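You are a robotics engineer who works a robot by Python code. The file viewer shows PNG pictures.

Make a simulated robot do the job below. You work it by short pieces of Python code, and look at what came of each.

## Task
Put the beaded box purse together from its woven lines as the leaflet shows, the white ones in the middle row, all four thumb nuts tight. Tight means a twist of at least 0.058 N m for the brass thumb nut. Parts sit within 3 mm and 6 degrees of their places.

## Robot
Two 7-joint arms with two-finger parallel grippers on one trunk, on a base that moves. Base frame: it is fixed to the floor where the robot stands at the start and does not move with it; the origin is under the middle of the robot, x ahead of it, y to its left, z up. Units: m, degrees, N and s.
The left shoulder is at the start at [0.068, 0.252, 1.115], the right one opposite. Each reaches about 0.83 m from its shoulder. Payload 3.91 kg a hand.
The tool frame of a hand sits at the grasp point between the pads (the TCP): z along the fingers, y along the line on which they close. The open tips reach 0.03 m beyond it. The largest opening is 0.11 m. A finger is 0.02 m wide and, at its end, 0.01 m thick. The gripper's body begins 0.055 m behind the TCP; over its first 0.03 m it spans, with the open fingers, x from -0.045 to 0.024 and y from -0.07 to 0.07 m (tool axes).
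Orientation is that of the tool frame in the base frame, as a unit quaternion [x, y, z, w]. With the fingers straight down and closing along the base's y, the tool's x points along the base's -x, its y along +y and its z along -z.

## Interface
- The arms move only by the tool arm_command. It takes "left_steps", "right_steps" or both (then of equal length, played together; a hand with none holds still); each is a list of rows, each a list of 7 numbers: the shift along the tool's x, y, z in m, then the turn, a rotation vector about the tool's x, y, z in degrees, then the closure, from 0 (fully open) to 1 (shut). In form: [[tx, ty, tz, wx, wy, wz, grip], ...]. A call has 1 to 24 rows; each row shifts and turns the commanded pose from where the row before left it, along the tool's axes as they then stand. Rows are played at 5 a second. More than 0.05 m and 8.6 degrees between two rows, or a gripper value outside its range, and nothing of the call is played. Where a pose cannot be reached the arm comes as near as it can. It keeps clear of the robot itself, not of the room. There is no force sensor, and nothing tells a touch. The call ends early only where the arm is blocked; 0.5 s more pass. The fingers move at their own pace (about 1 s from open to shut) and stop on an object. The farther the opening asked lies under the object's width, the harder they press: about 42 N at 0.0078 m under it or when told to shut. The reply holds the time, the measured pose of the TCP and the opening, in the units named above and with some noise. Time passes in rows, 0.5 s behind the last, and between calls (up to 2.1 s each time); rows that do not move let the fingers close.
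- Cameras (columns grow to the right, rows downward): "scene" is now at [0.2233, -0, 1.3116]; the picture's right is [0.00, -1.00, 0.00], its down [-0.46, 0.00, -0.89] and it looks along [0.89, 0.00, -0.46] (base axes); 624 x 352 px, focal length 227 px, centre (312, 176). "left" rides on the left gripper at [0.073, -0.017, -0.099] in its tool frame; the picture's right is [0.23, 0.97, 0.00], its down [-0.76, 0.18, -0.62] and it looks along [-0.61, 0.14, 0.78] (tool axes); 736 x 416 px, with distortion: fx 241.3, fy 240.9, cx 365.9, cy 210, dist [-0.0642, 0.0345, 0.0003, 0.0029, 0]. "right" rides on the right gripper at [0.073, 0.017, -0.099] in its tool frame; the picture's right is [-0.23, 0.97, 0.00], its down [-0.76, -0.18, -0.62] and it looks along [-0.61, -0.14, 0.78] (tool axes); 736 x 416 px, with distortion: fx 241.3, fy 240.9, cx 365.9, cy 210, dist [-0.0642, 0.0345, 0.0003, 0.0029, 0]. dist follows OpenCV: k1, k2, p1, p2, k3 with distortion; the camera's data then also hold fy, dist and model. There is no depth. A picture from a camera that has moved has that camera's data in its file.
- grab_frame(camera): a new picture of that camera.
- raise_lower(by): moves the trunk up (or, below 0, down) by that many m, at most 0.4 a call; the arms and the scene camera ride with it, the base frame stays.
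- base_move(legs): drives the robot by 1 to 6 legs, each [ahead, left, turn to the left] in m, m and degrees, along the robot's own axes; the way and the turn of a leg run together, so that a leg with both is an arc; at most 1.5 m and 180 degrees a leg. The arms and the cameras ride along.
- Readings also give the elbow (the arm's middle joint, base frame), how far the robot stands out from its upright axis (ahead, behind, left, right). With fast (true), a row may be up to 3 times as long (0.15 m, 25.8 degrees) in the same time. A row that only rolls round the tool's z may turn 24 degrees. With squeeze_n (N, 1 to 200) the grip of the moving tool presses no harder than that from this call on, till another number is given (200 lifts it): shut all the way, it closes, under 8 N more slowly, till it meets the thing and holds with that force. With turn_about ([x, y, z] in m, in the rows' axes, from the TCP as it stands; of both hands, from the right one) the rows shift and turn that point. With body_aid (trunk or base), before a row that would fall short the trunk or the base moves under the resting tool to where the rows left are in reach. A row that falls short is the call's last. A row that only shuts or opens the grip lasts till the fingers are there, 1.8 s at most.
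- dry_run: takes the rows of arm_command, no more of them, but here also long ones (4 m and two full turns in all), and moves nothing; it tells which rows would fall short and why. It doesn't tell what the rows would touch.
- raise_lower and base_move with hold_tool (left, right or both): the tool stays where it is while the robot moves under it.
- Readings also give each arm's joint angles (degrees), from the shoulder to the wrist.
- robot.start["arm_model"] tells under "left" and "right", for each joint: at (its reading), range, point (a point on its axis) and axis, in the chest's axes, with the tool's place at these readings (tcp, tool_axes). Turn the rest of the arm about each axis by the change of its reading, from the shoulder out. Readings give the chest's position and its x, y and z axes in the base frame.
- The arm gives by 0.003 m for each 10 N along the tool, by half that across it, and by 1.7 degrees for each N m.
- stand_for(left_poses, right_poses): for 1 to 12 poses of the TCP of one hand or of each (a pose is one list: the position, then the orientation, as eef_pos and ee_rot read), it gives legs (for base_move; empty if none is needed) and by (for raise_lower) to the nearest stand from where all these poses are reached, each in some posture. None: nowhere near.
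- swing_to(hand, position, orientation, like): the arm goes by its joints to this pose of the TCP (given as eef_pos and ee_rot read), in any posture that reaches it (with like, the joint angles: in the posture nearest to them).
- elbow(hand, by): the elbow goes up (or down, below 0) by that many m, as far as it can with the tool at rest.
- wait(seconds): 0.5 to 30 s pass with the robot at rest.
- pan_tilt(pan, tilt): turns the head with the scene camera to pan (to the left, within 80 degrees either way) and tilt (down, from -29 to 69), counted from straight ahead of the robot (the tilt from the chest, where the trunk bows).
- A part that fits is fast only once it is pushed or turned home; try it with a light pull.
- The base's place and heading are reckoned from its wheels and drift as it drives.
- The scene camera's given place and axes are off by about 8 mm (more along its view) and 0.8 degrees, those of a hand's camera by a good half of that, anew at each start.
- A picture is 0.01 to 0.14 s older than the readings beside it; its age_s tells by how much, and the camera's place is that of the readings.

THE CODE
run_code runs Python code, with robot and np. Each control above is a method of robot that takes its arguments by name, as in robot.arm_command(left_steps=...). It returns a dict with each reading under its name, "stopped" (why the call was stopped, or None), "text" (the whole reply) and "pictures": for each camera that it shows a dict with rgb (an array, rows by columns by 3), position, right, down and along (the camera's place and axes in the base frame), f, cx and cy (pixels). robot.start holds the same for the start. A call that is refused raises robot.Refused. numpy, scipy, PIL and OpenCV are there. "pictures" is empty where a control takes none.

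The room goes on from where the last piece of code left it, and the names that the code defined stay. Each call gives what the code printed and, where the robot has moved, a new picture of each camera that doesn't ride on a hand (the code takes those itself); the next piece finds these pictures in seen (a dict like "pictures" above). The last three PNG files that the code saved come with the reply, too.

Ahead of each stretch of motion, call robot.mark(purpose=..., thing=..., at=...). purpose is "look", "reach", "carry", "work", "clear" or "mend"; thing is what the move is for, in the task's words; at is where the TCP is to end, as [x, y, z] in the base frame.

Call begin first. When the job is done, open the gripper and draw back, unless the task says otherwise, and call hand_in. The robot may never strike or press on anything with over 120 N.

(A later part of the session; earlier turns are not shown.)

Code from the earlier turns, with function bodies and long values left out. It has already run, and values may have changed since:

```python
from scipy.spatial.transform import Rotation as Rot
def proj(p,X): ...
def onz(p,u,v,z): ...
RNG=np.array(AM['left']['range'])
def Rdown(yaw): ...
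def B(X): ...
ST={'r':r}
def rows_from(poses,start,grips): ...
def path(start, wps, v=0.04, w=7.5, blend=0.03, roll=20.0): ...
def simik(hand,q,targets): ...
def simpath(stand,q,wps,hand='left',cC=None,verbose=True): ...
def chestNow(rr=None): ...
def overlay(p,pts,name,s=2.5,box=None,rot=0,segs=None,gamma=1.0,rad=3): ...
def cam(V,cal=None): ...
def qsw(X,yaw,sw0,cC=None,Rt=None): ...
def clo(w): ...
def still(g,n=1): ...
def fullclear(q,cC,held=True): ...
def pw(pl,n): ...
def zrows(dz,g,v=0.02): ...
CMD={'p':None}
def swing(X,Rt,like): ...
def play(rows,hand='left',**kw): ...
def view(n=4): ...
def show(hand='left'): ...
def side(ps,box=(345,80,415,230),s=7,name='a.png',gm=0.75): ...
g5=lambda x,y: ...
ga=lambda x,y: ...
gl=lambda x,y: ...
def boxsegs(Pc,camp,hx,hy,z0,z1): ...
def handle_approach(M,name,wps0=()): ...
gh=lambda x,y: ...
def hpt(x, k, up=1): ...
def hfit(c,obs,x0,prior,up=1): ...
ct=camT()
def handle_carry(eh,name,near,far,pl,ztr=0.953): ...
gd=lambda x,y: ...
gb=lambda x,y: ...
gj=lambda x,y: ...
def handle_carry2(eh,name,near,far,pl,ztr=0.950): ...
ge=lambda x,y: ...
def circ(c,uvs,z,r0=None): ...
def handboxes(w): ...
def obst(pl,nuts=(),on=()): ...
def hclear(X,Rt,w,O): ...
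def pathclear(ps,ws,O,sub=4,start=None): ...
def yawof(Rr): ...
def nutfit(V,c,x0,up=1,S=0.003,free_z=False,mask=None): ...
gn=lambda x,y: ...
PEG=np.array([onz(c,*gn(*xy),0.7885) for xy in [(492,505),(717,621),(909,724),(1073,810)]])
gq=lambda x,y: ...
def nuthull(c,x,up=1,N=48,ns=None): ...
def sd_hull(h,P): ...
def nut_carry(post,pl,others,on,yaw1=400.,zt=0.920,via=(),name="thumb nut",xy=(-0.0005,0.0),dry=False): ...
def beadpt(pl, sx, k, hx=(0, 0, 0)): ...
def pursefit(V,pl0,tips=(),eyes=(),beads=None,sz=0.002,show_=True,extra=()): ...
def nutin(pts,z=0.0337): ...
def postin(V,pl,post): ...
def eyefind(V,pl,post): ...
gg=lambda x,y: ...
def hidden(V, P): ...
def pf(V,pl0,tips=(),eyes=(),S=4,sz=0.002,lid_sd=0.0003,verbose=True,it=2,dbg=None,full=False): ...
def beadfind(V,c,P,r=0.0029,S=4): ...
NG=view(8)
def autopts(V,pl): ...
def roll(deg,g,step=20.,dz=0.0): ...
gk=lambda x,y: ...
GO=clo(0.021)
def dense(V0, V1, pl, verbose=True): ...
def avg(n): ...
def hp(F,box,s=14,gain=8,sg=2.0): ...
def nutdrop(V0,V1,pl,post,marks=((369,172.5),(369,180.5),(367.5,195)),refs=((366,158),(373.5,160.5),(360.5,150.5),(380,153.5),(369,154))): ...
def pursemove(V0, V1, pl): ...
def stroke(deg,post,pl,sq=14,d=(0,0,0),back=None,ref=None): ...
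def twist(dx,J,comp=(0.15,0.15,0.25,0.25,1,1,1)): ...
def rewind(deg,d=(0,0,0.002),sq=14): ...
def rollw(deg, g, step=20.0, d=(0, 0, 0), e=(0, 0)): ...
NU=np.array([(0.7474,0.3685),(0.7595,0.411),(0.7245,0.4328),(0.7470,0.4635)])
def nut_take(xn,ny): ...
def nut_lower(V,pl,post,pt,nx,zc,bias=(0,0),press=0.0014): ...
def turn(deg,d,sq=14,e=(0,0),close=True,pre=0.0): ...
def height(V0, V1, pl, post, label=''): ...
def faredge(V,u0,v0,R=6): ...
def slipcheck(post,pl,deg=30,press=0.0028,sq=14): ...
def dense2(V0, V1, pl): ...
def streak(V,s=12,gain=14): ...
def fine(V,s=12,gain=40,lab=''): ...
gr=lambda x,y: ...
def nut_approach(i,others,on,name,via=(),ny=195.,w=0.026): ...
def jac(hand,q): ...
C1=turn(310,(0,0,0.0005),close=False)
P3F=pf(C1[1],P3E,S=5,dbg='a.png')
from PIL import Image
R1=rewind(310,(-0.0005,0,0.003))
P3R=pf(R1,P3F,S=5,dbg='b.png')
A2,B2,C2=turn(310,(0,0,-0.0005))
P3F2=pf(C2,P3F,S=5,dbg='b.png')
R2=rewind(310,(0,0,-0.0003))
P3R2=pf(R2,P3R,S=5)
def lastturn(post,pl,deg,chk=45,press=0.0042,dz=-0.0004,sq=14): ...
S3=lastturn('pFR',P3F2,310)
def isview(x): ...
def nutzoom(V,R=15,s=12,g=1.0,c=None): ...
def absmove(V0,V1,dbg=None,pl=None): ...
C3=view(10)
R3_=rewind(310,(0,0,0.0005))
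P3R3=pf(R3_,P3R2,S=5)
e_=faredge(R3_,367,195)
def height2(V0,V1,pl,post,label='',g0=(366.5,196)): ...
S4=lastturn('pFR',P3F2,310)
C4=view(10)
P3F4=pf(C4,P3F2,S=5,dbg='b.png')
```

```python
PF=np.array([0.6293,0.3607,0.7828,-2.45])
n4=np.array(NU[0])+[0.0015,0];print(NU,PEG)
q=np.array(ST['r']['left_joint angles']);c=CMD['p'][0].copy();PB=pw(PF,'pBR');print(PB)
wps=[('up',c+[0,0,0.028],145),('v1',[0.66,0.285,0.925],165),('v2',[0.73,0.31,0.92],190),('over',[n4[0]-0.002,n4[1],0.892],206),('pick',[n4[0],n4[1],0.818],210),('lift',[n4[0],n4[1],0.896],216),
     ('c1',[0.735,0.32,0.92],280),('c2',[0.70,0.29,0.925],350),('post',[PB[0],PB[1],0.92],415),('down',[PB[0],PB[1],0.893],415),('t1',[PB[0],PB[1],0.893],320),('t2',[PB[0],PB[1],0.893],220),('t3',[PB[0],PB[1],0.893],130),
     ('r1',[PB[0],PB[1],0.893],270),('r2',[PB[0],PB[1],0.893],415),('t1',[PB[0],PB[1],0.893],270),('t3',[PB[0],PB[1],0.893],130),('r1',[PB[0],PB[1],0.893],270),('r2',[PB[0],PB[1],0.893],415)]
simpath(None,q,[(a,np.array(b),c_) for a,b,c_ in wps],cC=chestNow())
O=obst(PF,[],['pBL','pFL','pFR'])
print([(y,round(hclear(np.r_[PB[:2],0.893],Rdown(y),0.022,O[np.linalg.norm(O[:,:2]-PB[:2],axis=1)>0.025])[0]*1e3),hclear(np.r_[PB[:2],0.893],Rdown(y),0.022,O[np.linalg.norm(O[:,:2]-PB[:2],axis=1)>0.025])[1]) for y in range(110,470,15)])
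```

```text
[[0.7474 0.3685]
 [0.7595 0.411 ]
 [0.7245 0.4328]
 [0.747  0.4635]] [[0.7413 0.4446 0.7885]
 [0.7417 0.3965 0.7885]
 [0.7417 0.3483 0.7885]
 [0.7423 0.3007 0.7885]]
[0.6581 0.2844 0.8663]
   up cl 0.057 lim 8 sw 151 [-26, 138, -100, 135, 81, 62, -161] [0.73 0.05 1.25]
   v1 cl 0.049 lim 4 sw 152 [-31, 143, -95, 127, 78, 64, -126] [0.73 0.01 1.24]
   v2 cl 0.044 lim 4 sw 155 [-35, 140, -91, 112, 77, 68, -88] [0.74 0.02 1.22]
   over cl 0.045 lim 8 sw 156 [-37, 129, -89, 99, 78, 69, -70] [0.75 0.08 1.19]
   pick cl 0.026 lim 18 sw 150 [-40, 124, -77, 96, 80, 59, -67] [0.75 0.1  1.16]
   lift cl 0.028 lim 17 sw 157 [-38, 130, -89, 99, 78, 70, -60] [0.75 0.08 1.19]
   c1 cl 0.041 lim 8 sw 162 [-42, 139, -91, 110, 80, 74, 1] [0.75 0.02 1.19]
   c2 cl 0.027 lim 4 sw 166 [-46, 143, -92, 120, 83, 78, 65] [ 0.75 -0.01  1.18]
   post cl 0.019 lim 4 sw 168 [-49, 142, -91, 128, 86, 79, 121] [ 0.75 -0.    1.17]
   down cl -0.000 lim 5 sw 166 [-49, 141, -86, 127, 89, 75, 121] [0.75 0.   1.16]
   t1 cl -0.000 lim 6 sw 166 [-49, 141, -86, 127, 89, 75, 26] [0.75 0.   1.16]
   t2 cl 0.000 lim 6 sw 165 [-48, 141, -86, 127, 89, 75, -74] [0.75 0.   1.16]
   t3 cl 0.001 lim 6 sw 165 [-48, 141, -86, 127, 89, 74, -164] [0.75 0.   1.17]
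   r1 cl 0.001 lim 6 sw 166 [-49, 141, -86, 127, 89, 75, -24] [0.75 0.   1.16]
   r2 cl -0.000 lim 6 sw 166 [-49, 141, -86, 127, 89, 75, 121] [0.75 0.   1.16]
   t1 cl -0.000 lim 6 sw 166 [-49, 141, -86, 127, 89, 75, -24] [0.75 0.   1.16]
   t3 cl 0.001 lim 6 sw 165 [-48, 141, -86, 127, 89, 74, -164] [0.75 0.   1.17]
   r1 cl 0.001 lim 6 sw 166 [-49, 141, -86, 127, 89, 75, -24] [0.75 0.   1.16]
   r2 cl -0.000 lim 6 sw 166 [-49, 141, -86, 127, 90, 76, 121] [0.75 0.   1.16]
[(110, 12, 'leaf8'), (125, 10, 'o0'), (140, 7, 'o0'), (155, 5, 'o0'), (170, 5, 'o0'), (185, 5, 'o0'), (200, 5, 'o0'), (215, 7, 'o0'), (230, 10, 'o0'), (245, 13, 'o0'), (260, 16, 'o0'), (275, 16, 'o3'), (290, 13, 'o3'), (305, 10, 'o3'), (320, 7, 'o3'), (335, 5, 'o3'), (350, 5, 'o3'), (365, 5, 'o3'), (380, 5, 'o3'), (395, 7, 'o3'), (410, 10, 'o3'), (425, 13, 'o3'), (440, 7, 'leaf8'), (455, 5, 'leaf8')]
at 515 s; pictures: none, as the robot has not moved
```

```python
cC=chestNow()
for nm,X,yaw in [('FR up',c+[0,0,0.028],145),('over',np.array([n4[0]-0.002,n4[1],0.892]),206),('pick',np.array([n4[0],n4[1],0.818]),210),('BR high',np.r_[PB[:2],0.921],415),('BR',np.r_[PB[:2],0.893],415),('BR',np.r_[PB[:2],0.893],130)]:
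    for sw in (100,110,120,130,140,150):
        try:
            q_=qsw(X,yaw,sw,cC);a_,h_,Xf,_=fullclear(q_,cC,False);print(nm,yaw,sw,q_.round().astype(int).tolist(),'arm %.3f hand %.3f err %.4f'%(a_,h_,np.linalg.norm(Xf-X)))
        except Exception as ex: print(nm,sw,ex)
print(RNG)
```

```text
FR up 145 100 [3, 144, -107, 135, 67, 38, -152] arm 0.103 hand 0.055 err 0.0001
FR up 145 110 [3, 144, -107, 135, 67, 38, -152] arm 0.103 hand 0.055 err 0.0001
FR up 145 120 [3, 144, -107, 135, 67, 38, -152] arm 0.103 hand 0.055 err 0.0001
FR up 145 130 [-2, 143, -106, 135, 71, 43, -155] arm 0.099 hand 0.055 err 0.0001
FR up 145 140 [-13, 140, -104, 135, 76, 52, -158] arm 0.083 hand 0.055 err 0.0001
FR up 145 150 [-25, 139, -101, 135, 80, 61, -161] arm 0.067 hand 0.055 err 0.0001
over 206 100 [25, 133, -99, 99, 18, 35, -33] arm 0.110 hand 0.125 err 0.0001
over 206 110 [15, 131, -98, 99, 33, 39, -45] arm 0.102 hand 0.125 err 0.0001
over 206 120 [4, 131, -96, 99, 46, 44, -54] arm 0.093 hand 0.125 err 0.0001
over 206 130 [-8, 130, -94, 99, 57, 50, -61] arm 0.084 hand 0.125 err 0.0001
over 206 140 [-19, 129, -92, 99, 66, 57, -66] arm 0.075 hand 0.125 err 0.0001
over 206 150 [-31, 129, -90, 99, 74, 64, -69] arm 0.061 hand 0.125 err 0.0001
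pick 210 100 [26, 122, -98, 96, 21, 28, -32] arm 0.084 hand 0.121 err 0.0001
pick 210 110 [13, 121, -94, 96, 39, 32, -45] arm 0.076 hand 0.121 err 0.0001
pick 210 120 [-1, 121, -89, 96, 53, 38, -54] arm 0.065 hand 0.121 err 0.0001
pick 210 130 [-15, 122, -84, 96, 64, 44, -61] arm 0.051 hand 0.121 err 0.0001
pick 210 140 [-28, 123, -80, 96, 73, 51, -64] arm 0.038 hand 0.121 err 0.0001
pick 210 150 [-41, 124, -76, 96, 80, 59, -67] arm 0.025 hand 0.121 err 0.0001
BR high 415 100 [-17, 144, -96, 128, 72, 52, 127] arm 0.063 hand 0.038 err 0.0001
BR high 415 110 [-17, 144, -96, 128, 72, 52, 127] arm 0.063 hand 0.038 err 0.0001
BR high 415 120 [-17, 144, -96, 128, 72, 52, 127] arm 0.063 hand 0.038 err 0.0001
BR high 415 130 [-17, 144, -96, 128, 72, 52, 127] arm 0.063 hand 0.038 err 0.0001
BR high 415 140 [-18, 144, -96, 128, 73, 53, 127] arm 0.062 hand 0.038 err 0.0001
BR high 415 150 [-29, 143, -95, 128, 78, 62, 124] arm 0.049 hand 0.038 err 0.0001
BR 415 100 [24, 144, -98, 127, 31, 20, 160] arm 0.067 hand 0.026 err 0.0001
BR 415 110 [13, 143, -97, 127, 51, 26, 142] arm 0.066 hand 0.026 err 0.0001
BR 415 120 [2, 142, -95, 127, 64, 34, 132] arm 0.059 hand 0.026 err 0.0001
BR 415 130 [-9, 141, -93, 127, 72, 42, 127] arm 0.051 hand 0.026 err 0.0001
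BR 415 140 [-20, 141, -91, 127, 78, 51, 124] arm 0.040 hand 0.026 err 0.0001
BR 415 150 [-31, 141, -89, 127, 83, 60, 122] arm 0.025 hand 0.026 err 0.0001
BR 130 100 [24, 144, -98, 127, 31, 20, -125] arm 0.067 hand 0.039 err 0.0001
BR 130 110 [13, 143, -97, 127, 51, 26, -143] arm 0.066 hand 0.039 err 0.0001
BR 130 120 [2, 142, -95, 127, 64, 34, -153] arm 0.059 hand 0.039 err 0.0001
BR 130 130 [-9, 141, -93, 127, 72, 42, -158] arm 0.051 hand 0.039 err 0.0001
BR 130 140 [-20, 141, -91, 127, 78, 51, -161] arm 0.040 hand 0.039 err 0.0001
BR 130 150 [-31, 141, -89, 127, 83, 60, -163] arm 0.025 hand 0.039 err 0.0001
[[ -66.  170.]
 [ -23.  147.]
 [-147.  147.]
 [   2.  144.]
 [-164.  164.]
 [-115.  115.]
 [-172.  172.]]
at 515 s; pictures: none, as the robot has not moved
```

```python
O=obst(PF,[],['pBL','pFL','pFR'])
def swingclear(qa,qb,w,O,cC,n=30):
    out=[]
    for t in np.linspace(0,1,n):
        a_,h_,X,Rt=fullclear(np.array(qa)*(1-t)+np.array(qb)*t,cC,False);hc=hclear(X,Rt,w,O);out.append((round(hc[0]*1e3),hc[1],round(a_*1e3),X.round(3).tolist()))
    return out
for up in (0.028,0.04):
  qa=simpath(None,q,[('up',c+[0,0,up],145)],cC=cC,verbose=False)[2]
  for sw,Xo,yo in [(115,[n4[0]-0.002,n4[1],0.892],206),(120,[0.738,0.335,0.915],195),(115,[0.735,0.31,0.92],190)]:
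    qb=qsw(np.array(Xo),yo,sw,cC);o=swingclear(qa,qb,0.024,O,cC);print(up,sw,Xo,min(o),o[::6])
for sw in (105,115,125):
    print('swivel',sw);qb=qsw(np.array([0.735,0.31,0.92]),190,sw,cC);print(qb.round())
    simpath(None,qb,[(a,np.array(b),c_) for a,b,c_ in wps[3:15]],cC=cC)
```

```text
0.028 115 [np.float64(0.7468999999999999), np.float64(0.3685), 0.892] (-3, 'o1', 69, [0.646, 0.317, 0.9]) [(10, 'o0', 65, [0.594, 0.288, 0.92]), (4, 'o3', 64, [0.616, 0.299, 0.91]), (0, 'o1', 68, [0.642, 0.314, 0.902]), (0, 'o3', 75, [0.673, 0.332, 0.895]), (16, 'o6', 86, [0.711, 0.351, 0.892])]
0.028 120 [0.738, 0.335, 0.915] (-3, 'o0', 66, [0.651, 0.305, 0.908]) [(10, 'o0', 65, [0.594, 0.288, 0.92]), (7, 'o3', 63, [0.616, 0.293, 0.913]), (0, 'o1', 64, [0.641, 0.301, 0.909]), (-1, 'o1', 70, [0.671, 0.312, 0.907]), (30, 'o1', 79, [0.706, 0.324, 0.909])]
0.028 115 [0.735, 0.31, 0.92] (2, 'o0', 68, [0.666, 0.293, 0.908]) [(10, 'o0', 65, [0.594, 0.288, 0.92]), (9, 'o3', 62, [0.613, 0.286, 0.912]), (13, 'o1', 63, [0.637, 0.288, 0.908]), (2, 'o0', 68, [0.666, 0.293, 0.908]), (28, 'o1', 75, [0.701, 0.301, 0.912])]
0.04 115 [np.float64(0.7468999999999999), np.float64(0.3685), 0.892] (-3, 'o1', 75, [0.649, 0.322, 0.906]) [(13, 'o0', 72, [0.594, 0.288, 0.932]), (13, 'o0', 71, [0.614, 0.301, 0.921]), (3, 'o1', 73, [0.639, 0.316, 0.91]), (-3, 'o3', 79, [0.671, 0.334, 0.9]), (18, 'o6', 88, [0.709, 0.353, 0.894])]
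0.04 120 [0.738, 0.335, 0.915] (-3, 'o0', 71, [0.649, 0.306, 0.915]) [(13, 'o0', 72, [0.594, 0.288, 0.932]), (16, 'o3', 70, [0.614, 0.295, 0.923]), (3, 'o1', 70, [0.639, 0.303, 0.917]), (-3, 'o1', 73, [0.669, 0.313, 0.912]), (29, 'o1', 81, [0.705, 0.325, 0.912])]
0.04 115 [0.735, 0.31, 0.92] (-1, 'o0', 73, [0.67, 0.296, 0.912]) [(13, 'o0', 72, [0.594, 0.288, 0.932]), (16, 'o3', 69, [0.612, 0.287, 0.922]), (15, 'o1', 69, [0.635, 0.29, 0.916]), (1, 'o0', 72, [0.664, 0.295, 0.913]), (26, 'o1', 77, [0.7, 0.303, 0.914])]
swivel 105
[ 16. 142. -93. 111.  27.  34. -54.]
   over cl 0.093 lim 7 sw 110 [15, 131, -98, 99, 33, 39, -45] [0.66 0.17 1.31]
   pick cl 0.077 lim 17 sw 108 [15, 122, -95, 96, 36, 31, -43] [0.68 0.2  1.26]
   lift cl 0.079 lim 15 sw 112 [12, 132, -98, 99, 36, 40, -37] [0.67 0.17 1.3 ]
   c1 cl 0.081 lim 7 sw 126 [-5, 140, -93, 110, 54, 47, 15] [0.69 0.09 1.31]
   c2 cl 0.062 lim 3 sw 139 [-18, 144, -93, 120, 68, 54, 71] [0.71 0.03 1.29]
   post cl 0.053 lim 3 sw 147 [-25, 143, -95, 128, 77, 59, 124] [0.72 0.02 1.26]
   down cl 0.033 lim 5 sw 145 [-26, 141, -90, 127, 80, 56, 122] [0.73 0.04 1.25]
   t1 cl 0.034 lim 6 sw 136 [-15, 141, -92, 127, 76, 48, 30] [0.71 0.06 1.28]
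   t2 cl 0.047 lim 5 sw 120 [2, 142, -95, 127, 63, 34, -62] [0.67 0.1  1.33]
   t3 cl 0.060 lim 3 sw 101 [23, 144, -98, 127, 33, 20, -127] [0.61 0.16 1.36]
   r1 cl 0.051 lim 3 sw 130 [-9, 141, -93, 127, 72, 42, -18] [0.7  0.07 1.3 ]
   r2 cl 0.032 lim 6 sw 146 [-27, 141, -90, 127, 81, 57, 122] [0.73 0.03 1.25]
swivel 115
[  5. 141. -93. 111.  42.  39. -66.]
   over cl 0.088 lim 7 sw 120 [3, 131, -96, 99, 46, 44, -54] [0.69 0.15 1.29]
   pick cl 0.068 lim 18 sw 117 [3, 121, -90, 96, 49, 36, -52] [0.7  0.18 1.25]
   lift cl 0.071 lim 16 sw 123 [1, 131, -96, 99, 49, 46, -46] [0.69 0.14 1.29]
   c1 cl 0.072 lim 8 sw 135 [-14, 139, -93, 110, 62, 53, 10] [0.71 0.07 1.28]
   c2 cl 0.055 lim 3 sw 145 [-25, 144, -93, 120, 73, 60, 69] [0.72 0.02 1.26]
   post cl 0.045 lim 3 sw 152 [-31, 143, -94, 128, 79, 64, 123] [0.73 0.01 1.24]
   down cl 0.025 lim 5 sw 150 [-31, 141, -89, 127, 83, 60, 122] [0.74 0.03 1.23]
   t1 cl 0.026 lim 6 sw 144 [-24, 141, -91, 127, 80, 55, 28] [0.73 0.04 1.26]
   t2 cl 0.035 lim 6 sw 133 [-12, 141, -93, 127, 74, 45, -69] [0.71 0.06 1.29]
   t3 cl 0.049 lim 5 sw 117 [5, 142, -96, 127, 61, 32, -150] [0.66 0.11 1.34]
   r1 cl 0.041 lim 5 sw 140 [-20, 141, -91, 127, 78, 51, -21] [0.72 0.05 1.27]
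   r2 cl 0.024 lim 6 sw 151 [-32, 141, -89, 127, 83, 61, 122] [0.74 0.02 1.23]
swivel 125
[ -5. 141. -92. 111.  54.  45. -75.]
   over cl 0.078 lim 7 sw 130 [-7, 130, -95, 99, 57, 50, -61] [0.71 0.13 1.27]
   pick cl 0.057 lim 18 sw 126 [-9, 121, -86, 96, 59, 41, -58] [0.72 0.16 1.23]
   lift cl 0.061 lim 17 sw 132 [-10, 130, -94, 99, 58, 52, -51] [0.71 0.12 1.26]
   c1 cl 0.064 lim 8 sw 142 [-22, 139, -92, 110, 68, 58, 6] [0.72 0.05 1.26]
   c2 cl 0.048 lim 3 sw 151 [-31, 144, -93, 120, 76, 64, 68] [0.73 0.01 1.24]
   post cl 0.038 lim 3 sw 156 [-36, 143, -93, 128, 81, 68, 123] [0.74 0.01 1.22]
   down cl 0.019 lim 5 sw 154 [-36, 141, -88, 127, 85, 64, 121] [0.74 0.02 1.21]
   t1 cl 0.019 lim 6 sw 150 [-31, 141, -89, 127, 83, 60, 27] [0.74 0.03 1.23]
   t2 cl 0.026 lim 6 sw 143 [-23, 141, -91, 127, 79, 54, -72] [0.73 0.04 1.26]
   t3 cl 0.037 lim 6 sw 133 [-12, 141, -93, 127, 74, 45, -159] [0.71 0.06 1.29]
   r1 cl 0.030 lim 6 sw 147 [-28, 141, -90, 127, 81, 58, -23] [0.73 0.03 1.24]
   r2 cl 0.018 lim 6 sw 155 [-36, 141, -88, 127, 85, 65, 121] [0.74 0.02 1.21]
at 515 s; pictures: none, as the robot has not moved
```

```python
qa=simpath(None,q,[('up',c+[0,0,0.026],145)],cC=cC,verbose=False)[2]
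for sw,Xo,yo in [(108,[0.735,0.29,0.92],190),(108,[0.735,0.28,0.92],190),(108,[0.735,0.29,0.925],180),(108,[0.73,0.285,0.915],180),(108,[0.735,0.285,0.915],200),(108,[0.745,0.30,0.915],190)]:
    qb=qsw(np.array(Xo),yo,sw,cC);o=swingclear(qa,qb,0.022,O,cC);print(sw,Xo,yo,qb.round().astype(int).tolist(),min(o),[x[:3] for x in o[::4]])
Xo=np.array([0.735,0.285,0.915]);qb=qsw(Xo,190,108,cC)
w2=[('over',[n4[0]-0.002,n4[1],0.885],206),('pick',[n4[0],n4[1],0.818],210),('lift',[n4[0],n4[1],0.896],216),
     ('c1',[0.735,0.32,0.915],280),('c2',[0.70,0.29,0.92],350),('post',[PB[0],PB[1],0.918],425),('down',[PB[0],PB[1],0.893],425),('t1',[PB[0],PB[1],0.893],320),('t2',[PB[0],PB[1],0.893],220),('t3',[PB[0],PB[1],0.893],120),
     ('r1',[PB[0],PB[1],0.893],270),('r2',[PB[0],PB[1],0.893],425),('t1',[PB[0],PB[1],0.893],270),('t3',[PB[0],PB[1],0.893],120),('r1',[PB[0],PB[1],0.893],270),('r2',[PB[0],PB[1],0.893],425)]
simpath(None,qb,[(a,np.array(b),c_) for a,b,c_ in w2],cC=cC)
```

```text
108 [0.735, 0.29, 0.92] 190 [11, 144, -90, 114, 33, 34, -57] (4, 'o0', 60, [0.61, 0.278, 0.908]) [(10, 'o0', 64), (5, 'o0', 61), (8, 'o0', 60), (16, 'o0', 61), (5, 'o0', 60), (10, 'o0', 61), (28, 'o0', 66), (34, 'leaf7', 74)]
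108 [0.735, 0.28, 0.92] 190 [49, 144, -89, 116, -39, 35, 5] (0, 'o0', 63, [0.592, 0.268, 0.912]) [(10, 'o0', 64), (12, 'o0', 63), (23, 'o6', 63), (28, 'o6', 58), (12, 'leaf7', 56), (11, 'leaf6', 52), (13, 'o0', 56), (22, 'leaf7', 68)]
108 [0.735, 0.29, 0.925] 180 [-32, 144, -90, 114, 74, 65, -96] (-2, 'o0', 50, [0.661, 0.298, 0.922]) [(10, 'o0', 64), (11, 'o3', 59), (11, 'o0', 54), (1, 'o0', 51), (5, 'o0', 49), (23, 'o0', 48), (41, 'o0', 48), (42, 'leaf7', 50)]
108 [0.73, 0.285, 0.915] 180 [11, 144, -90, 116, 35, 33, -69] (3, 'o0', 58, [0.647, 0.273, 0.901]) [(10, 'o0', 64), (4, 'o0', 61), (7, 'o0', 60), (16, 'o0', 60), (3, 'o0', 58), (6, 'o0', 58), (27, 'o0', 61), (36, 'leaf7', 68)]
108 [0.735, 0.285, 0.915] 200 [10, 143, -89, 115, 34, 33, -48] (2, 'o0', 57, [0.654, 0.274, 0.901]) [(10, 'o0', 64), (4, 'o0', 61), (6, 'o0', 59), (16, 'o6', 59), (3, 'o0', 57), (6, 'o0', 57), (26, 'leaf7', 61), (23, 'leaf7', 69)]
108 [0.745, 0.3, 0.915] 190 [11, 141, -90, 111, 33, 35, -57] (3, 'o0', 62, [0.649, 0.281, 0.901]) [(10, 'o0', 64), (6, 'o0', 61), (10, 'o0', 59), (14, 'o0', 60), (4, 'o0', 62), (12, 'o0', 64), (27, 'o6', 69), (41, 'o6', 78)]
   over cl 0.074 lim 5 sw 114 [10, 130, -97, 99, 39, 40, -49] [0.67 0.17 1.3 ]
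   pick cl 0.074 lim 18 sw 112 [10, 121, -93, 96, 42, 33, -47] [0.69 0.19 1.25]
   lift cl 0.076 lim 16 sw 116 [8, 131, -97, 99, 41, 42, -41] [0.68 0.16 1.3 ]
   c1 cl 0.074 lim 8 sw 129 [-9, 139, -93, 110, 58, 48, 12] [0.7  0.08 1.3 ]
   c2 cl 0.057 lim 3 sw 141 [-21, 144, -92, 120, 71, 55, 70] [0.72 0.03 1.28]
   post cl 0.047 lim 3 sw 150 [-29, 143, -94, 128, 78, 62, 134] [0.73 0.02 1.25]
   down cl 0.029 lim 5 sw 148 [-29, 141, -90, 127, 82, 58, 132] [0.73 0.03 1.24]
   t1 cl 0.029 lim 6 sw 139 [-19, 141, -92, 127, 77, 51, 29] [0.72 0.05 1.27]
   t2 cl 0.042 lim 6 sw 126 [-4, 141, -94, 127, 69, 39, -66] [0.69 0.08 1.32]
   t3 cl 0.055 lim 4 sw 105 [19, 143, -98, 127, 41, 23, -144] [0.62 0.15 1.36]
   r1 cl 0.048 lim 4 sw 134 [-14, 141, -93, 127, 75, 46, -20] [0.71 0.06 1.29]
   r2 cl 0.027 lim 6 sw 149 [-30, 141, -90, 127, 82, 59, 132] [0.74 0.03 1.24]
   t1 cl 0.028 lim 6 sw 135 [-15, 141, -92, 127, 75, 47, -20] [0.71 0.06 1.29]
   t3 cl 0.047 lim 4 sw 108 [16, 143, -97, 127, 47, 24, -149] [0.63 0.14 1.35]
   r1 cl 0.046 lim 4 sw 136 [-16, 141, -92, 127, 76, 48, -20] [0.71 0.06 1.28]
   r2 cl 0.026 lim 6 sw 150 [-31, 141, -89, 127, 83, 60, 132] [0.74 0.03 1.23]
at 515 s; pictures: none, as the robot has not moved
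```

```python
O4=obst(PF,[n4],['pBL','pFL','pFR'])
for Xv,yv in [([0.715,0.29,0.918],180),([0.73,0.30,0.918],185),([0.74,0.32,0.915],190)]:
    ps=path(CMD['p'],[(c+[0,0,0.026],Rdown(145)),(np.array([0.655,0.280,0.920]),Rdown(162)),(np.array(Xv),Rdown(yv))],v=0.026,w=8.2,blend=0.01)
    print(pathclear(ps,[0.022]*len(ps),O4))
    qa=simpath(None,q,[('up',c+[0,0,0.026],145),('a',np.array([0.655,0.28,0.92]),162),('b',np.array(Xv),yv)],cC=cC)[2]
    for Xo in ([n4[0],n4[1],0.885],[n4[0]+0.002,n4[1],0.872]):
        qb=qsw(np.array(Xo),207,106,cC);o=swingclear(qa,qb,0.022,O4,cC);print('   ',qb.round().astype(int).tolist(),min(o),[x[0] for x in o[::3]],'lowest',min(x[3][2] for x in o),o[15][3])
```

```text
[(2, 'o3'), (4, 'o3'), (13, 'o3'), (15, 'o0'), (13, 'o0'), (22, 'o0'), (38, 'o0')]
   up cl 0.056 lim 8 sw 151 [-26, 138, -100, 135, 81, 62, -161] [0.73 0.05 1.25]
   a cl 0.046 lim 3 sw 151 [-30, 144, -94, 129, 79, 63, -130] [0.73 0.01 1.24]
   b cl 0.040 lim 3 sw 153 [-34, 143, -90, 118, 77, 66, -100] [0.74 0.01 1.23]
    [19, 131, -98, 99, 28, 37, -40] (28, 'o6', 95, [0.734, 0.354, 0.897]) [41, 41, 39, 37, 38, 37, 34, 31, 28, 28] lowest 0.885 [0.719, 0.326, 0.913]
    [19, 129, -97, 98, 28, 35, -40] (22, 'o6', 88, [0.729, 0.35, 0.892]) [41, 40, 38, 37, 35, 32, 27, 23, 22, 23] lowest 0.872 [0.718, 0.329, 0.907]
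[(2, 'o3'), (3, 'o3'), (12, 'o3'), (16, 'o0'), (12, 'o0'), (17, 'o0'), (33, 'o0'), (42, 'o6')]
   up cl 0.056 lim 8 sw 151 [-26, 138, -100, 135, 81, 62, -161] [0.73 0.05 1.25]
   a cl 0.046 lim 3 sw 151 [-30, 144, -94, 129, 79, 63, -130] [0.73 0.01 1.24]
   b cl 0.041 lim 4 sw 154 [-35, 142, -90, 114, 77, 67, -93] [0.74 0.01 1.22]
    [19, 131, -98, 99, 28, 37, -40] (29, 'o6', 99, [0.741, 0.361, 0.893]) [44, 43, 43, 43, 41, 39, 36, 33, 30, 29] lowest 0.885 [0.726, 0.332, 0.913]
    [19, 129, -97, 98, 28, 35, -40] (23, 'o6', 92, [0.737, 0.358, 0.887]) [44, 43, 41, 40, 37, 34, 30, 26, 23, 24] lowest 0.872 [0.725, 0.335, 0.907]
[(2, 'o3'), (4, 'o3'), (14, 'o3'), (12, 'o0'), (10, 'o0'), (20, 'o0'), (39, 'o1'), (42, 'o6')]
   up cl 0.056 lim 8 sw 151 [-26, 138, -100, 135, 81, 62, -161] [0.73 0.05 1.25]
   a cl 0.046 lim 3 sw 151 [-30, 144, -94, 129, 79, 63, -130] [0.73 0.01 1.24]
   b cl 0.041 lim 4 sw 154 [-35, 138, -90, 109, 76, 68, -87] [0.74 0.03 1.21]
    [19, 131, -98, 99, 28, 37, -40] (29, 'o6', 100, [0.744, 0.365, 0.889]) [44, 43, 43, 42, 40, 38, 35, 33, 30, 29] lowest 0.885 [0.731, 0.342, 0.91]
    [19, 129, -97, 98, 28, 35, -40] (24, 'o6', 91, [0.737, 0.359, 0.887]) [44, 42, 41, 39, 36, 33, 29, 26, 24, 24] lowest 0.872 [0.73, 0.344, 0.904]
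at 515 s; pictures: none, as the robot has not moved
```

```python
ps=path(CMD['p'],[(c+[0,0,0.026],Rdown(145)),(np.array([0.655,0.280,0.920]),Rdown(162)),(np.array([0.718,0.292,0.918]),Rdown(181))],v=0.026,w=8.2,blend=0.01)
g1=clo(0.0245);rows=rows_from(ps,CMD['p'],[GO]*3+[g1]*(len(ps)-3))
d=robot.dry_run(left_steps=rows);assert 'every row is in reach' in d['text'],d['text']
robot.mark(purpose="reach",thing="fourth thumb nut",at=list(B([n4[0],n4[1],0.818])))
play(rows,squeeze_n=200);show();W4=view(8)
qa=np.array(ST['r']['left_joint angles']);Xo=np.array([n4[0],n4[1],0.860]);qb=qsw(Xo,210,106,chestNow());o=swingclear(qa,qb,0.0245,O4,chestNow());print(qb.round(),min(o))
Image.fromarray(W4['rgb']).resize((1472,832),Image.LANCZOS).save('b.png')
assert min(o)[0]>12 and min(x[2] for x in o)>30
swing(Xo,Rdown(210),qb);show();V4n=view(8)
xn,s_=nutfit(V4n,cam(V4n),np.r_[n4,0.7845]);print('nut',(xn*1e3).round(1),round(s_,2))
h=nuthull(cam(V4n),xn);overlay(V4n,[proj(cam(V4n),p_)[0] for p_ in PEG],'a.png',box=(280,70,480,220),s=6,segs=[np.vstack([h,h[:1]])])
```

```text
t 516.3 cmd [0.718 0.292 0.918] 181.00 | read-cmd mm [-2.2 -3.9  2.1] deg [ 0.03  0.36 -0.24] w 0.0242 q [-34, 144, -91, 118, 77, 67, -99] clear 0.041 0.049
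[ 19. 128. -97.  98.  29.  34. -38.] (13, 'o6', 87, [0.732, 0.357, 0.878])
t 519.1 cmd [0.7489 0.3685 0.86  ] 210.00 | read-cmd mm [-0.5 -0.3  0.6] deg [-0.05  0.1  -0.14] w 0.0242 q [19, 127, -97, 98, 28, 34, -37] clear 0.093 0.121
nut [746.4 365.5 784.5] 0.43
at 519 s; pictures: scene, b.png, a.png
```

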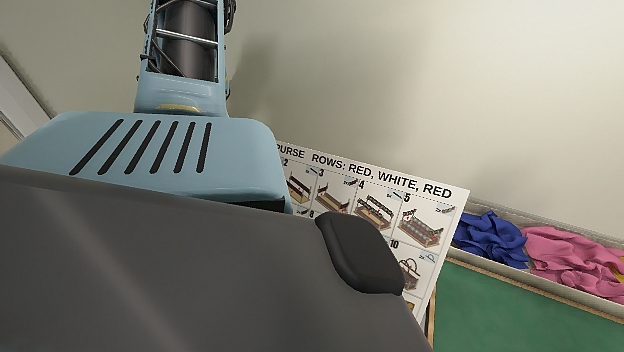

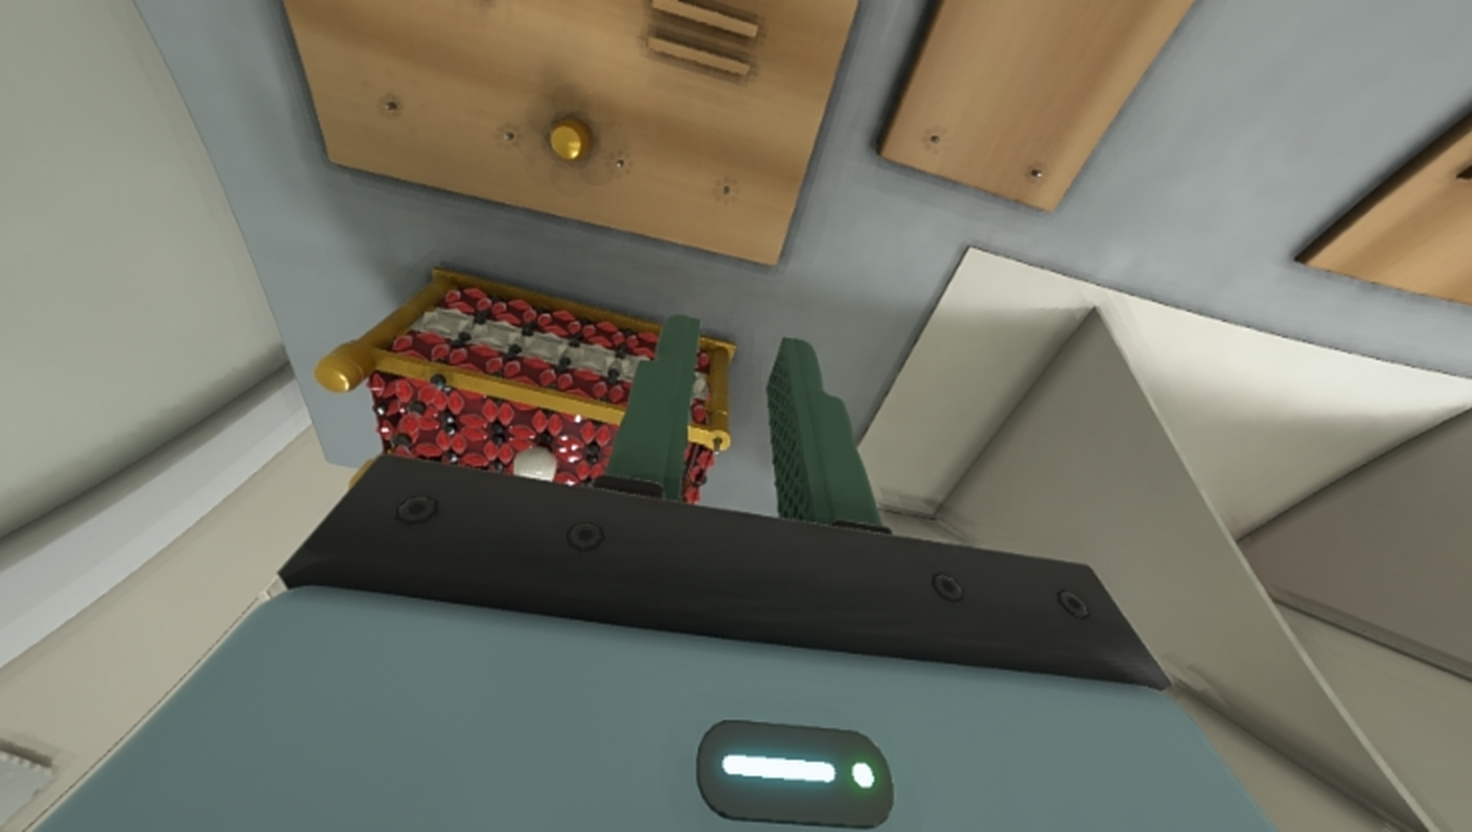

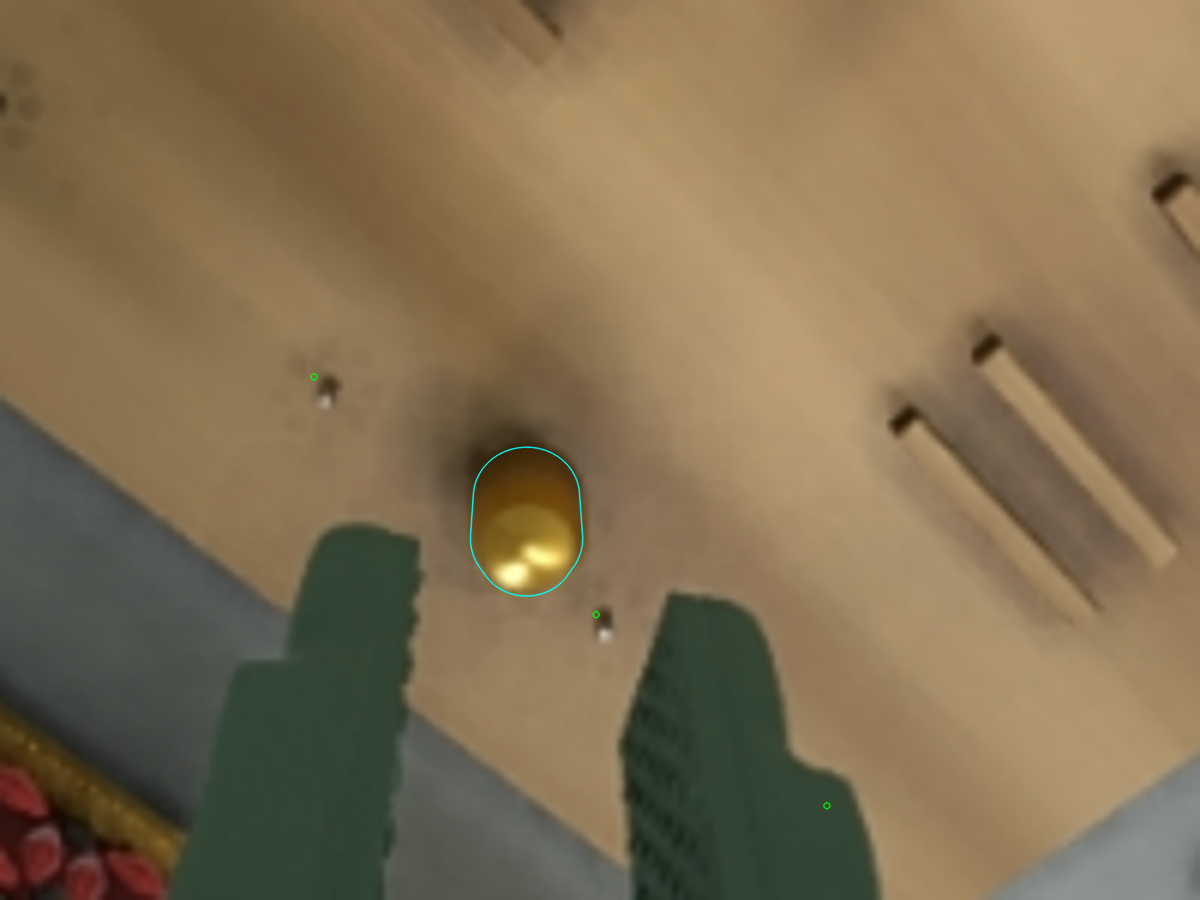

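```python
cn=cam(V4n);pg=[onz(cn,280+603/6-0.5,70+615/6-0.5,0.7845),onz(cn,280+329/6-0.5,70+382/6-0.5,0.7845)]
for p_ in pg: print(p_.round(4),'in tool',(Rdown(210).T@(p_-xn)*1e3).round(1))
PF=PF+[-0.0023,-0.003,0,0]
O4=obst(PF,[],['pBL','pFL','pFR']);print([hclear(np.r_[xn[:2],z],Rdown(210),0.0245,O4) for z in (0.86,0.84,0.818)])
l_=[Rdown(210).T@(p_-xn)*1e3 for p_ in pg]
assert abs(l_[0][0])>13.5 and abs(l_[1][1])>25.5
N4=nut_take(xn,210.)
```

```text
[0.7409 0.3458 0.7845] in tool [-14.6  14.2   0. ]
[0.741  0.3942 0.7845] in tool [  9.7 -27.5   0. ]
[(np.float64(0.01683730529929861), 'o6'), (np.float64(0.012323985979400848), 'o6'), (np.float64(0.008888525949651824), 'o7')]
t 520.1 cmd [0.7464 0.366  0.818 ] 210.00 | read-cmd mm [ 0.1 -0.2 -0.9] deg [-0.11  0.2  -0.25] w 0.0242 q [21, 122, -97, 97, 29, 29, -38] clear 0.080 0.123
before closing [ 0.05  0.66 33.7 ] 0.4
t 521.3 cmd [0.7464 0.366  0.818 ] 210.00 | read-cmd mm [-0.4  0.1 -0.5] deg [ 0.05  0.16 -0.25] w 0.0138 q [21, 122, -96, 97, 28, 29, -38] clear 0.080 0.124
at 521 s; pictures: scene, a.png
```

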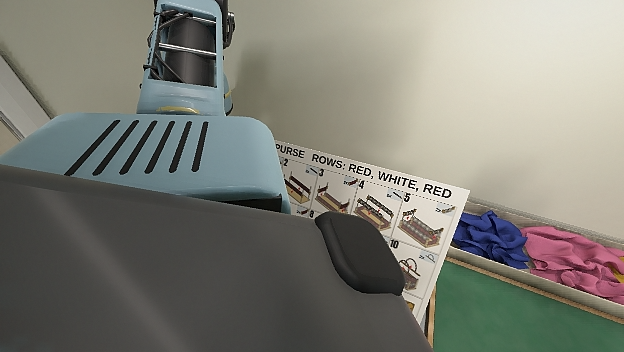

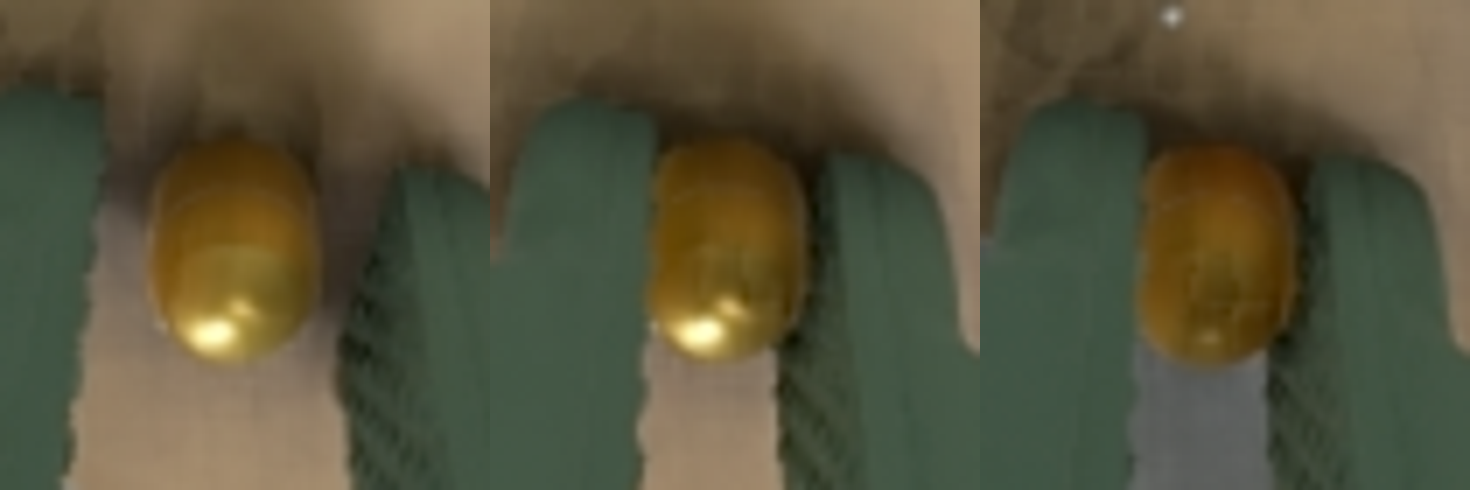

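```python
PB=pw(PF,'pBR');print(PB)
Ob=O4[np.linalg.norm(O4[:,:2]-PB[:2],axis=1)>0.025]
def leafonly(X,yaw,w=0.022):
    return hclear(X,Rdown(yaw),w,np.array([[0,0,0,0.]]))
print([(y,round(leafonly(np.r_[PB[:2],0.893],y)[0]*1e3)) for y in list(range(100,140,5))+list(range(405,445,5))])
for via in ([(0.74,0.335,0.912),(0.705,0.295,0.922)],[(0.745,0.33,0.912),(0.71,0.30,0.922)]):
    try:
        ps=nut_carry('pBR',PF,[],['pBL','pFL','pFR'],yaw1=420.,zt=0.920,via=via,xy=(0,0.0004),dry=True);print(pathclear(ps,[0.014]*len(ps),O4))
        cC=chestNow();c_,C_=cC;qs=simik('left',np.array(ST['r']['left_joint angles']),[(C_.T@(x-c_),C_.T@r_) for x,r_ in ps]);print([round(fullclear(x,cC,False)[0]*1e3) for x in qs],np.round(qs[-1]))
    except RuntimeError as ex: print(ex)
print('edge',faredge(N4,367,196),faredge(NG,367,197))
```

```text
[0.6558 0.2814 0.8663]
[(100, 8), (105, 7), (110, 9), (115, 16), (120, 23), (125, 31), (130, 40), (135, 42), (405, 29), (410, 31), (415, 35), (420, 27), (425, 19), (430, 11), (435, 3), (440, 5)]
28 rows, least clearance (10, 'o7')
[(10, 'o7'), (12, 'o6'), (18, 'o6'), (25, 'o6'), (24, 'o6'), (24, 'o6'), (26, 'o6'), (30, 'o6'), (34, 'o6'), (35, 'o6'), (36, 'o6'), (40, 'o6'), (42, 'o1'), (41, 'o1'), (40, 'o0'), (39, 'leaf7'), (38, 'leaf7'), (38, 'leaf7'), (33, 'o3'), (26, 'o3'), (20, 'o3'), (16, 'o3'), (16, 'o3'), (15, 'o3'), (14, 'o3'), (15, 'o3'), (16, 'o3'), (19, 'o3')]
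[83, 91, 101, 104, 101, 98, 95, 93, 90, 87, 85, 82, 80, 77, 75, 72, 70, 67, 66, 65, 64, 63, 63, 63, 63, 61, 58, 57] [-23. 144. -95. 129.  76.  57. 130.]
28 rows, least clearance (10, 'o7')
[(10, 'o7'), (12, 'o6'), (18, 'o6'), (25, 'o6'), (24, 'o6'), (23, 'o6'), (26, 'o6'), (31, 'o6'), (35, 'o6'), (36, 'o6'), (37, 'o6'), (41, 'o6'), (46, 'o1'), (45, 'o1'), (43, 'o0'), (40, 'leaf7'), (40, 'leaf7'), (39, 'o3'), (33, 'o3'), (25, 'o3'), (19, 'o3'), (15, 'o3'), (15, 'o3'), (15, 'o3'), (14, 'o3'), (14, 'o3'), (16, 'o3'), (19, 'o3')]
[83, 91, 101, 104, 100, 97, 94, 91, 89, 86, 84, 81, 79, 77, 75, 73, 71, 69, 67, 66, 65, 64, 64, 64, 63, 61, 58, 57] [-23. 144. -95. 129.  76.  57. 129.]
edge (np.float64(366.12562143825613), np.float64(196.68514706704684)) (np.float64(367.35265030691454), np.float64(197.0659878664767))
at 521 s; pictures: none, as the robot has not moved
```

```python
N4c=nut_carry('pBR',PF,[],['pBL','pFL','pFR'],yaw1=425.,zt=0.920,via=[(0.74,0.335,0.912),(0.705,0.295,0.922)],name="fourth thumb nut",xy=(0,0.0004))
P4=pf(N4c,PF,S=6,dbg='b.png');pt=postin(N4c,P4,'pBR')
x,s_=nutfit(N4c,ct,np.array([0,0,0.0337]),up=-1);print('nut in hand',(x*1e3).round(2),round(s_,2),'edge',np.round(faredge(N4c,367,196),2))
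uv=proj(cam(N4c),pw(P4,'pBR'))[0];print(uv)
overlay(N4c,[uv,proj(cam(N4c),pw(P4,'pBR')-[0,0,0.0072])[0]],'a.png',box=(320,110,420,210),s=10,gamma=0.8)
```

```text
29 rows, least clearance (10, 'o7')
t 524.8 cmd [0.7185 0.3104 0.9182] 312.63 | read-cmd mm [ 1.2 -2.3  0.5] deg [ 0.11 -0.02 -0.19] w 0.0138 q [-6, 141, -93, 114, 57, 46, 43] clear 0.076 0.071
t 528.1 cmd [0.6561 0.2812 0.92  ] 65.00 | read-cmd mm [-0.4  0.7  1.1] deg [ 0.16 -0.16 -0.3 ] w 0.0138 q [-22, 144, -95, 128, 76, 57, 134] clear 0.057 0.026
purse [ 0.6262  0.3582  0.7839 -1.8991] sd [0.38 0.77 0.86 0.41] n 8 med res 0.59 out 0 extras [ 0.2 -0.2  0.3  0.4 -0.2  0.7  1.3  0.9 -0.2]
post tip in tool frame [-0.7   0.81 52.62]
nut in hand [-0.4   1.26 33.7 ] 0.42 edge [366.98 195.84]
[367.478  162.1765]
at 528 s; pictures: scene, b.png, a.png
```

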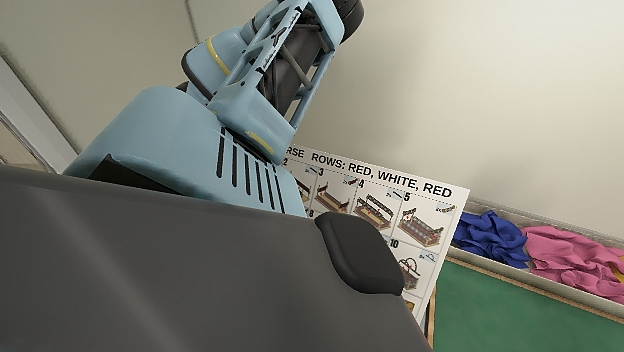

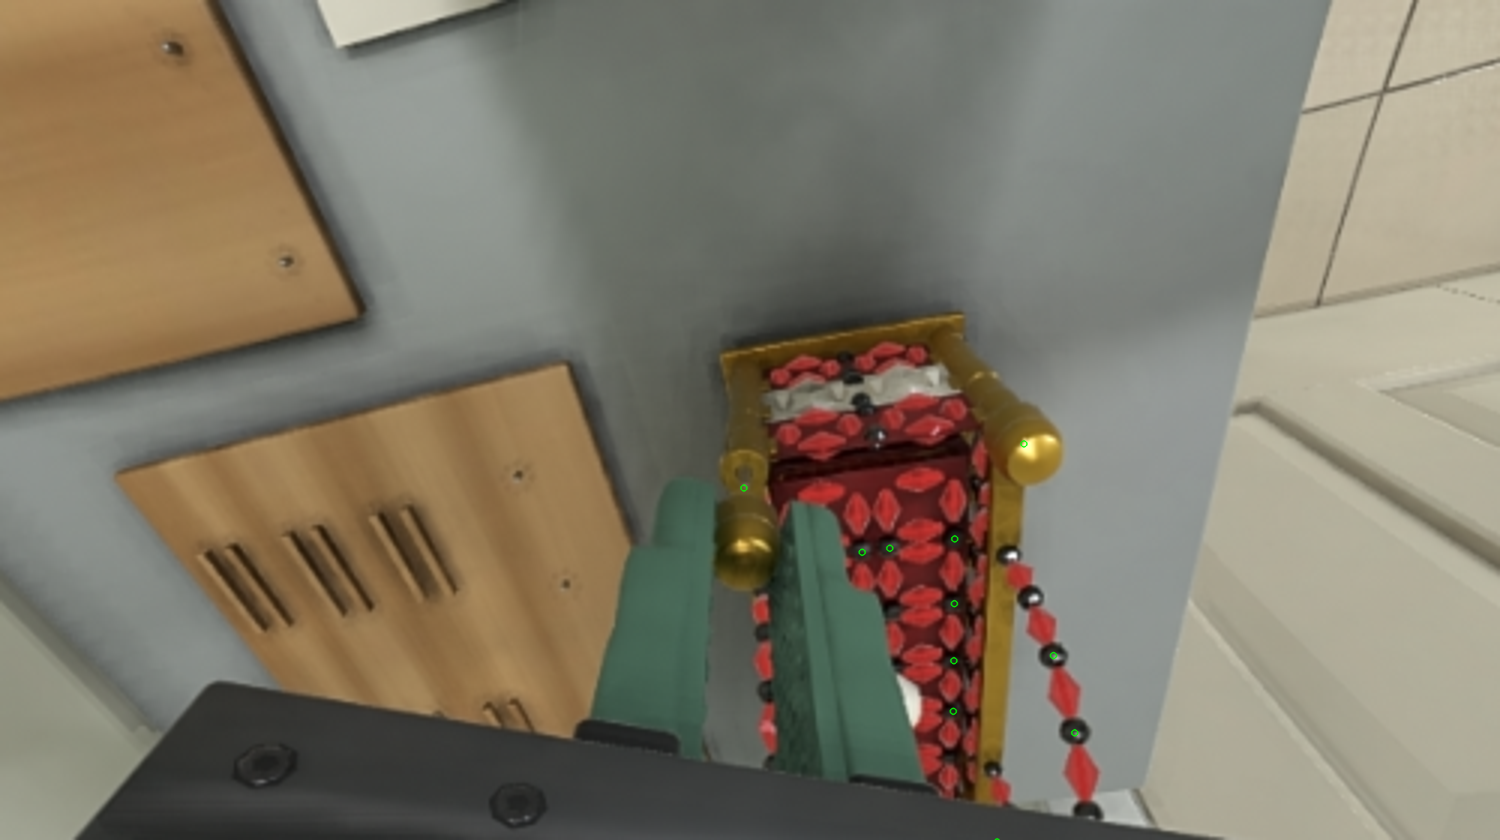

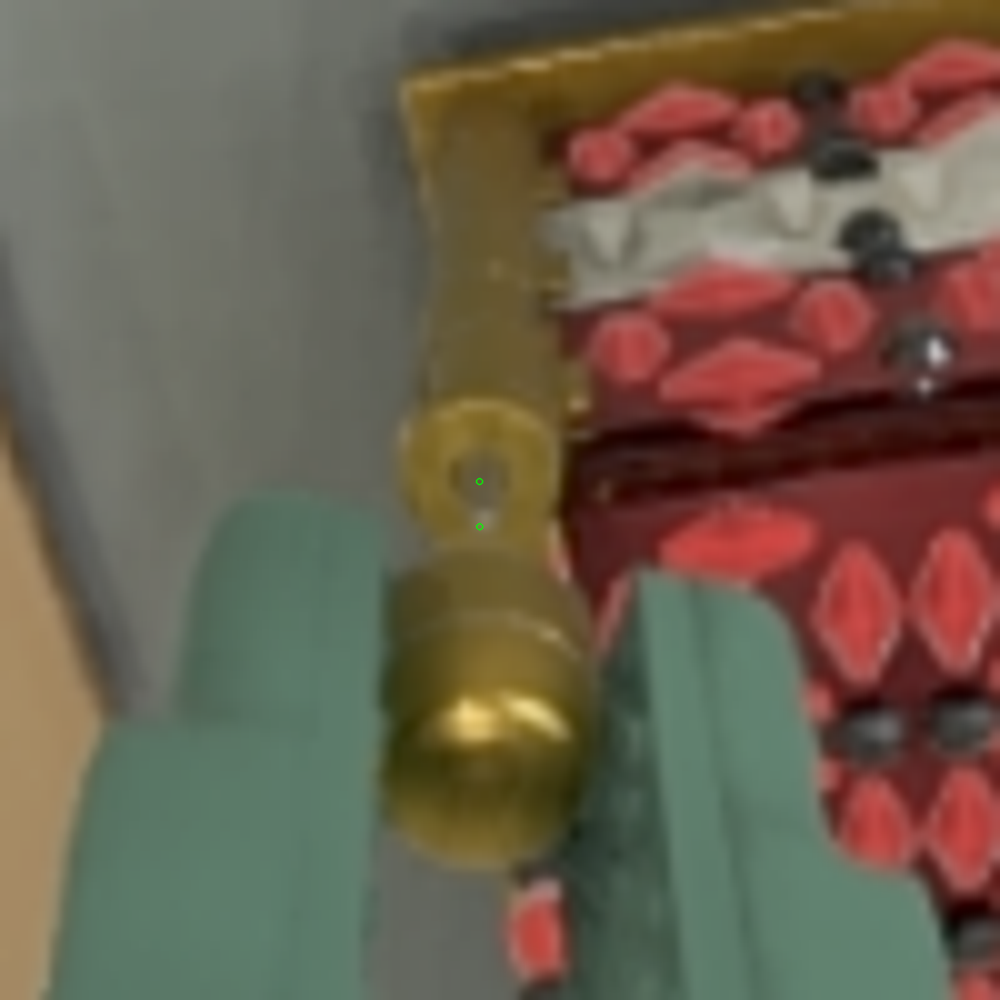

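```python
P4=pf(N4c,PF,tips=[('pBR',(367.8,161.4))],eyes=[('pBR',(367.5,156.7))],S=5,sz=0.001);pt=postin(N4c,P4,'pBR')
nx=(0.0,0.0004);cor=pt[:2]-np.array(nx);print(cor*1e3)
assert np.abs(cor).max()<0.002
play([[float(cor[0]),float(cor[1]),0.005,0,0,0,1.0]]+zrows(pt[2]-0.0385-0.005,1.0,0.006)+still(1.0),squeeze_n=14);show();N4d=view(8)
p1=pf(N4d,P4,S=4,sz=0.001,dbg='b.png');pt=postin(N4d,p1,'pBR');c1,x=dense2(N4c,N4d,P4);print('dense',x.round(2))
X_,R_=N4d['tool'];R_=Rot.from_rotvec(x[3:],degrees=True).as_matrix()@R_;ptd=R_.T@(pw(P4,'pBR')-X_-x[:3]*1e-3);print('post by dense',(ptd*1e3).round(2))
overlay(N4d,[proj(cam(N4d),pw(p1,'pBR'))[0],proj(cam(N4d),pw(p1,'pBR')-[0,0,0.0072])[0]],'a.png',box=(320,110,420,210),s=10,gamma=0.8)
```

```text
purse [ 0.6263  0.358   0.7838 -2.2019] sd [0.3  0.4  0.55 0.24] n 8 med res 0.40 out 0 extras [ 0.2 -0.3  0.3  0.4 -0.1  0.7  1.3  1.  -0.1]
post tip in tool frame [-0.21  0.95 52.69]
[-0.2093  0.5548]
t 529.6 cmd [0.6557 0.2817 0.9058] 65.00 | read-cmd mm [-1.9  0.4 -0.2] deg [ 0.08 -0.08 -0.44] w 0.0138 q [-24, 142, -93, 128, 78, 56, 132] clear 0.046 0.022
purse [ 0.6273  0.3573  0.7841 -2.0406] sd [0.38 0.65 0.66 0.47] n 8 med res 0.45 out 2 extras [ 0.2 -0.2  0.3  0.4 -0.2  0.8  1.3  0.9 -0.2]
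post tip in tool frame [ 0.06 -1.03 38.21]
dense [-0.83  0.44  1.63 -0.08 -0.04  0.17]
post by dense [ 0.01 -0.48 40.13]
at 530 s; pictures: scene, b.png, a.png
```

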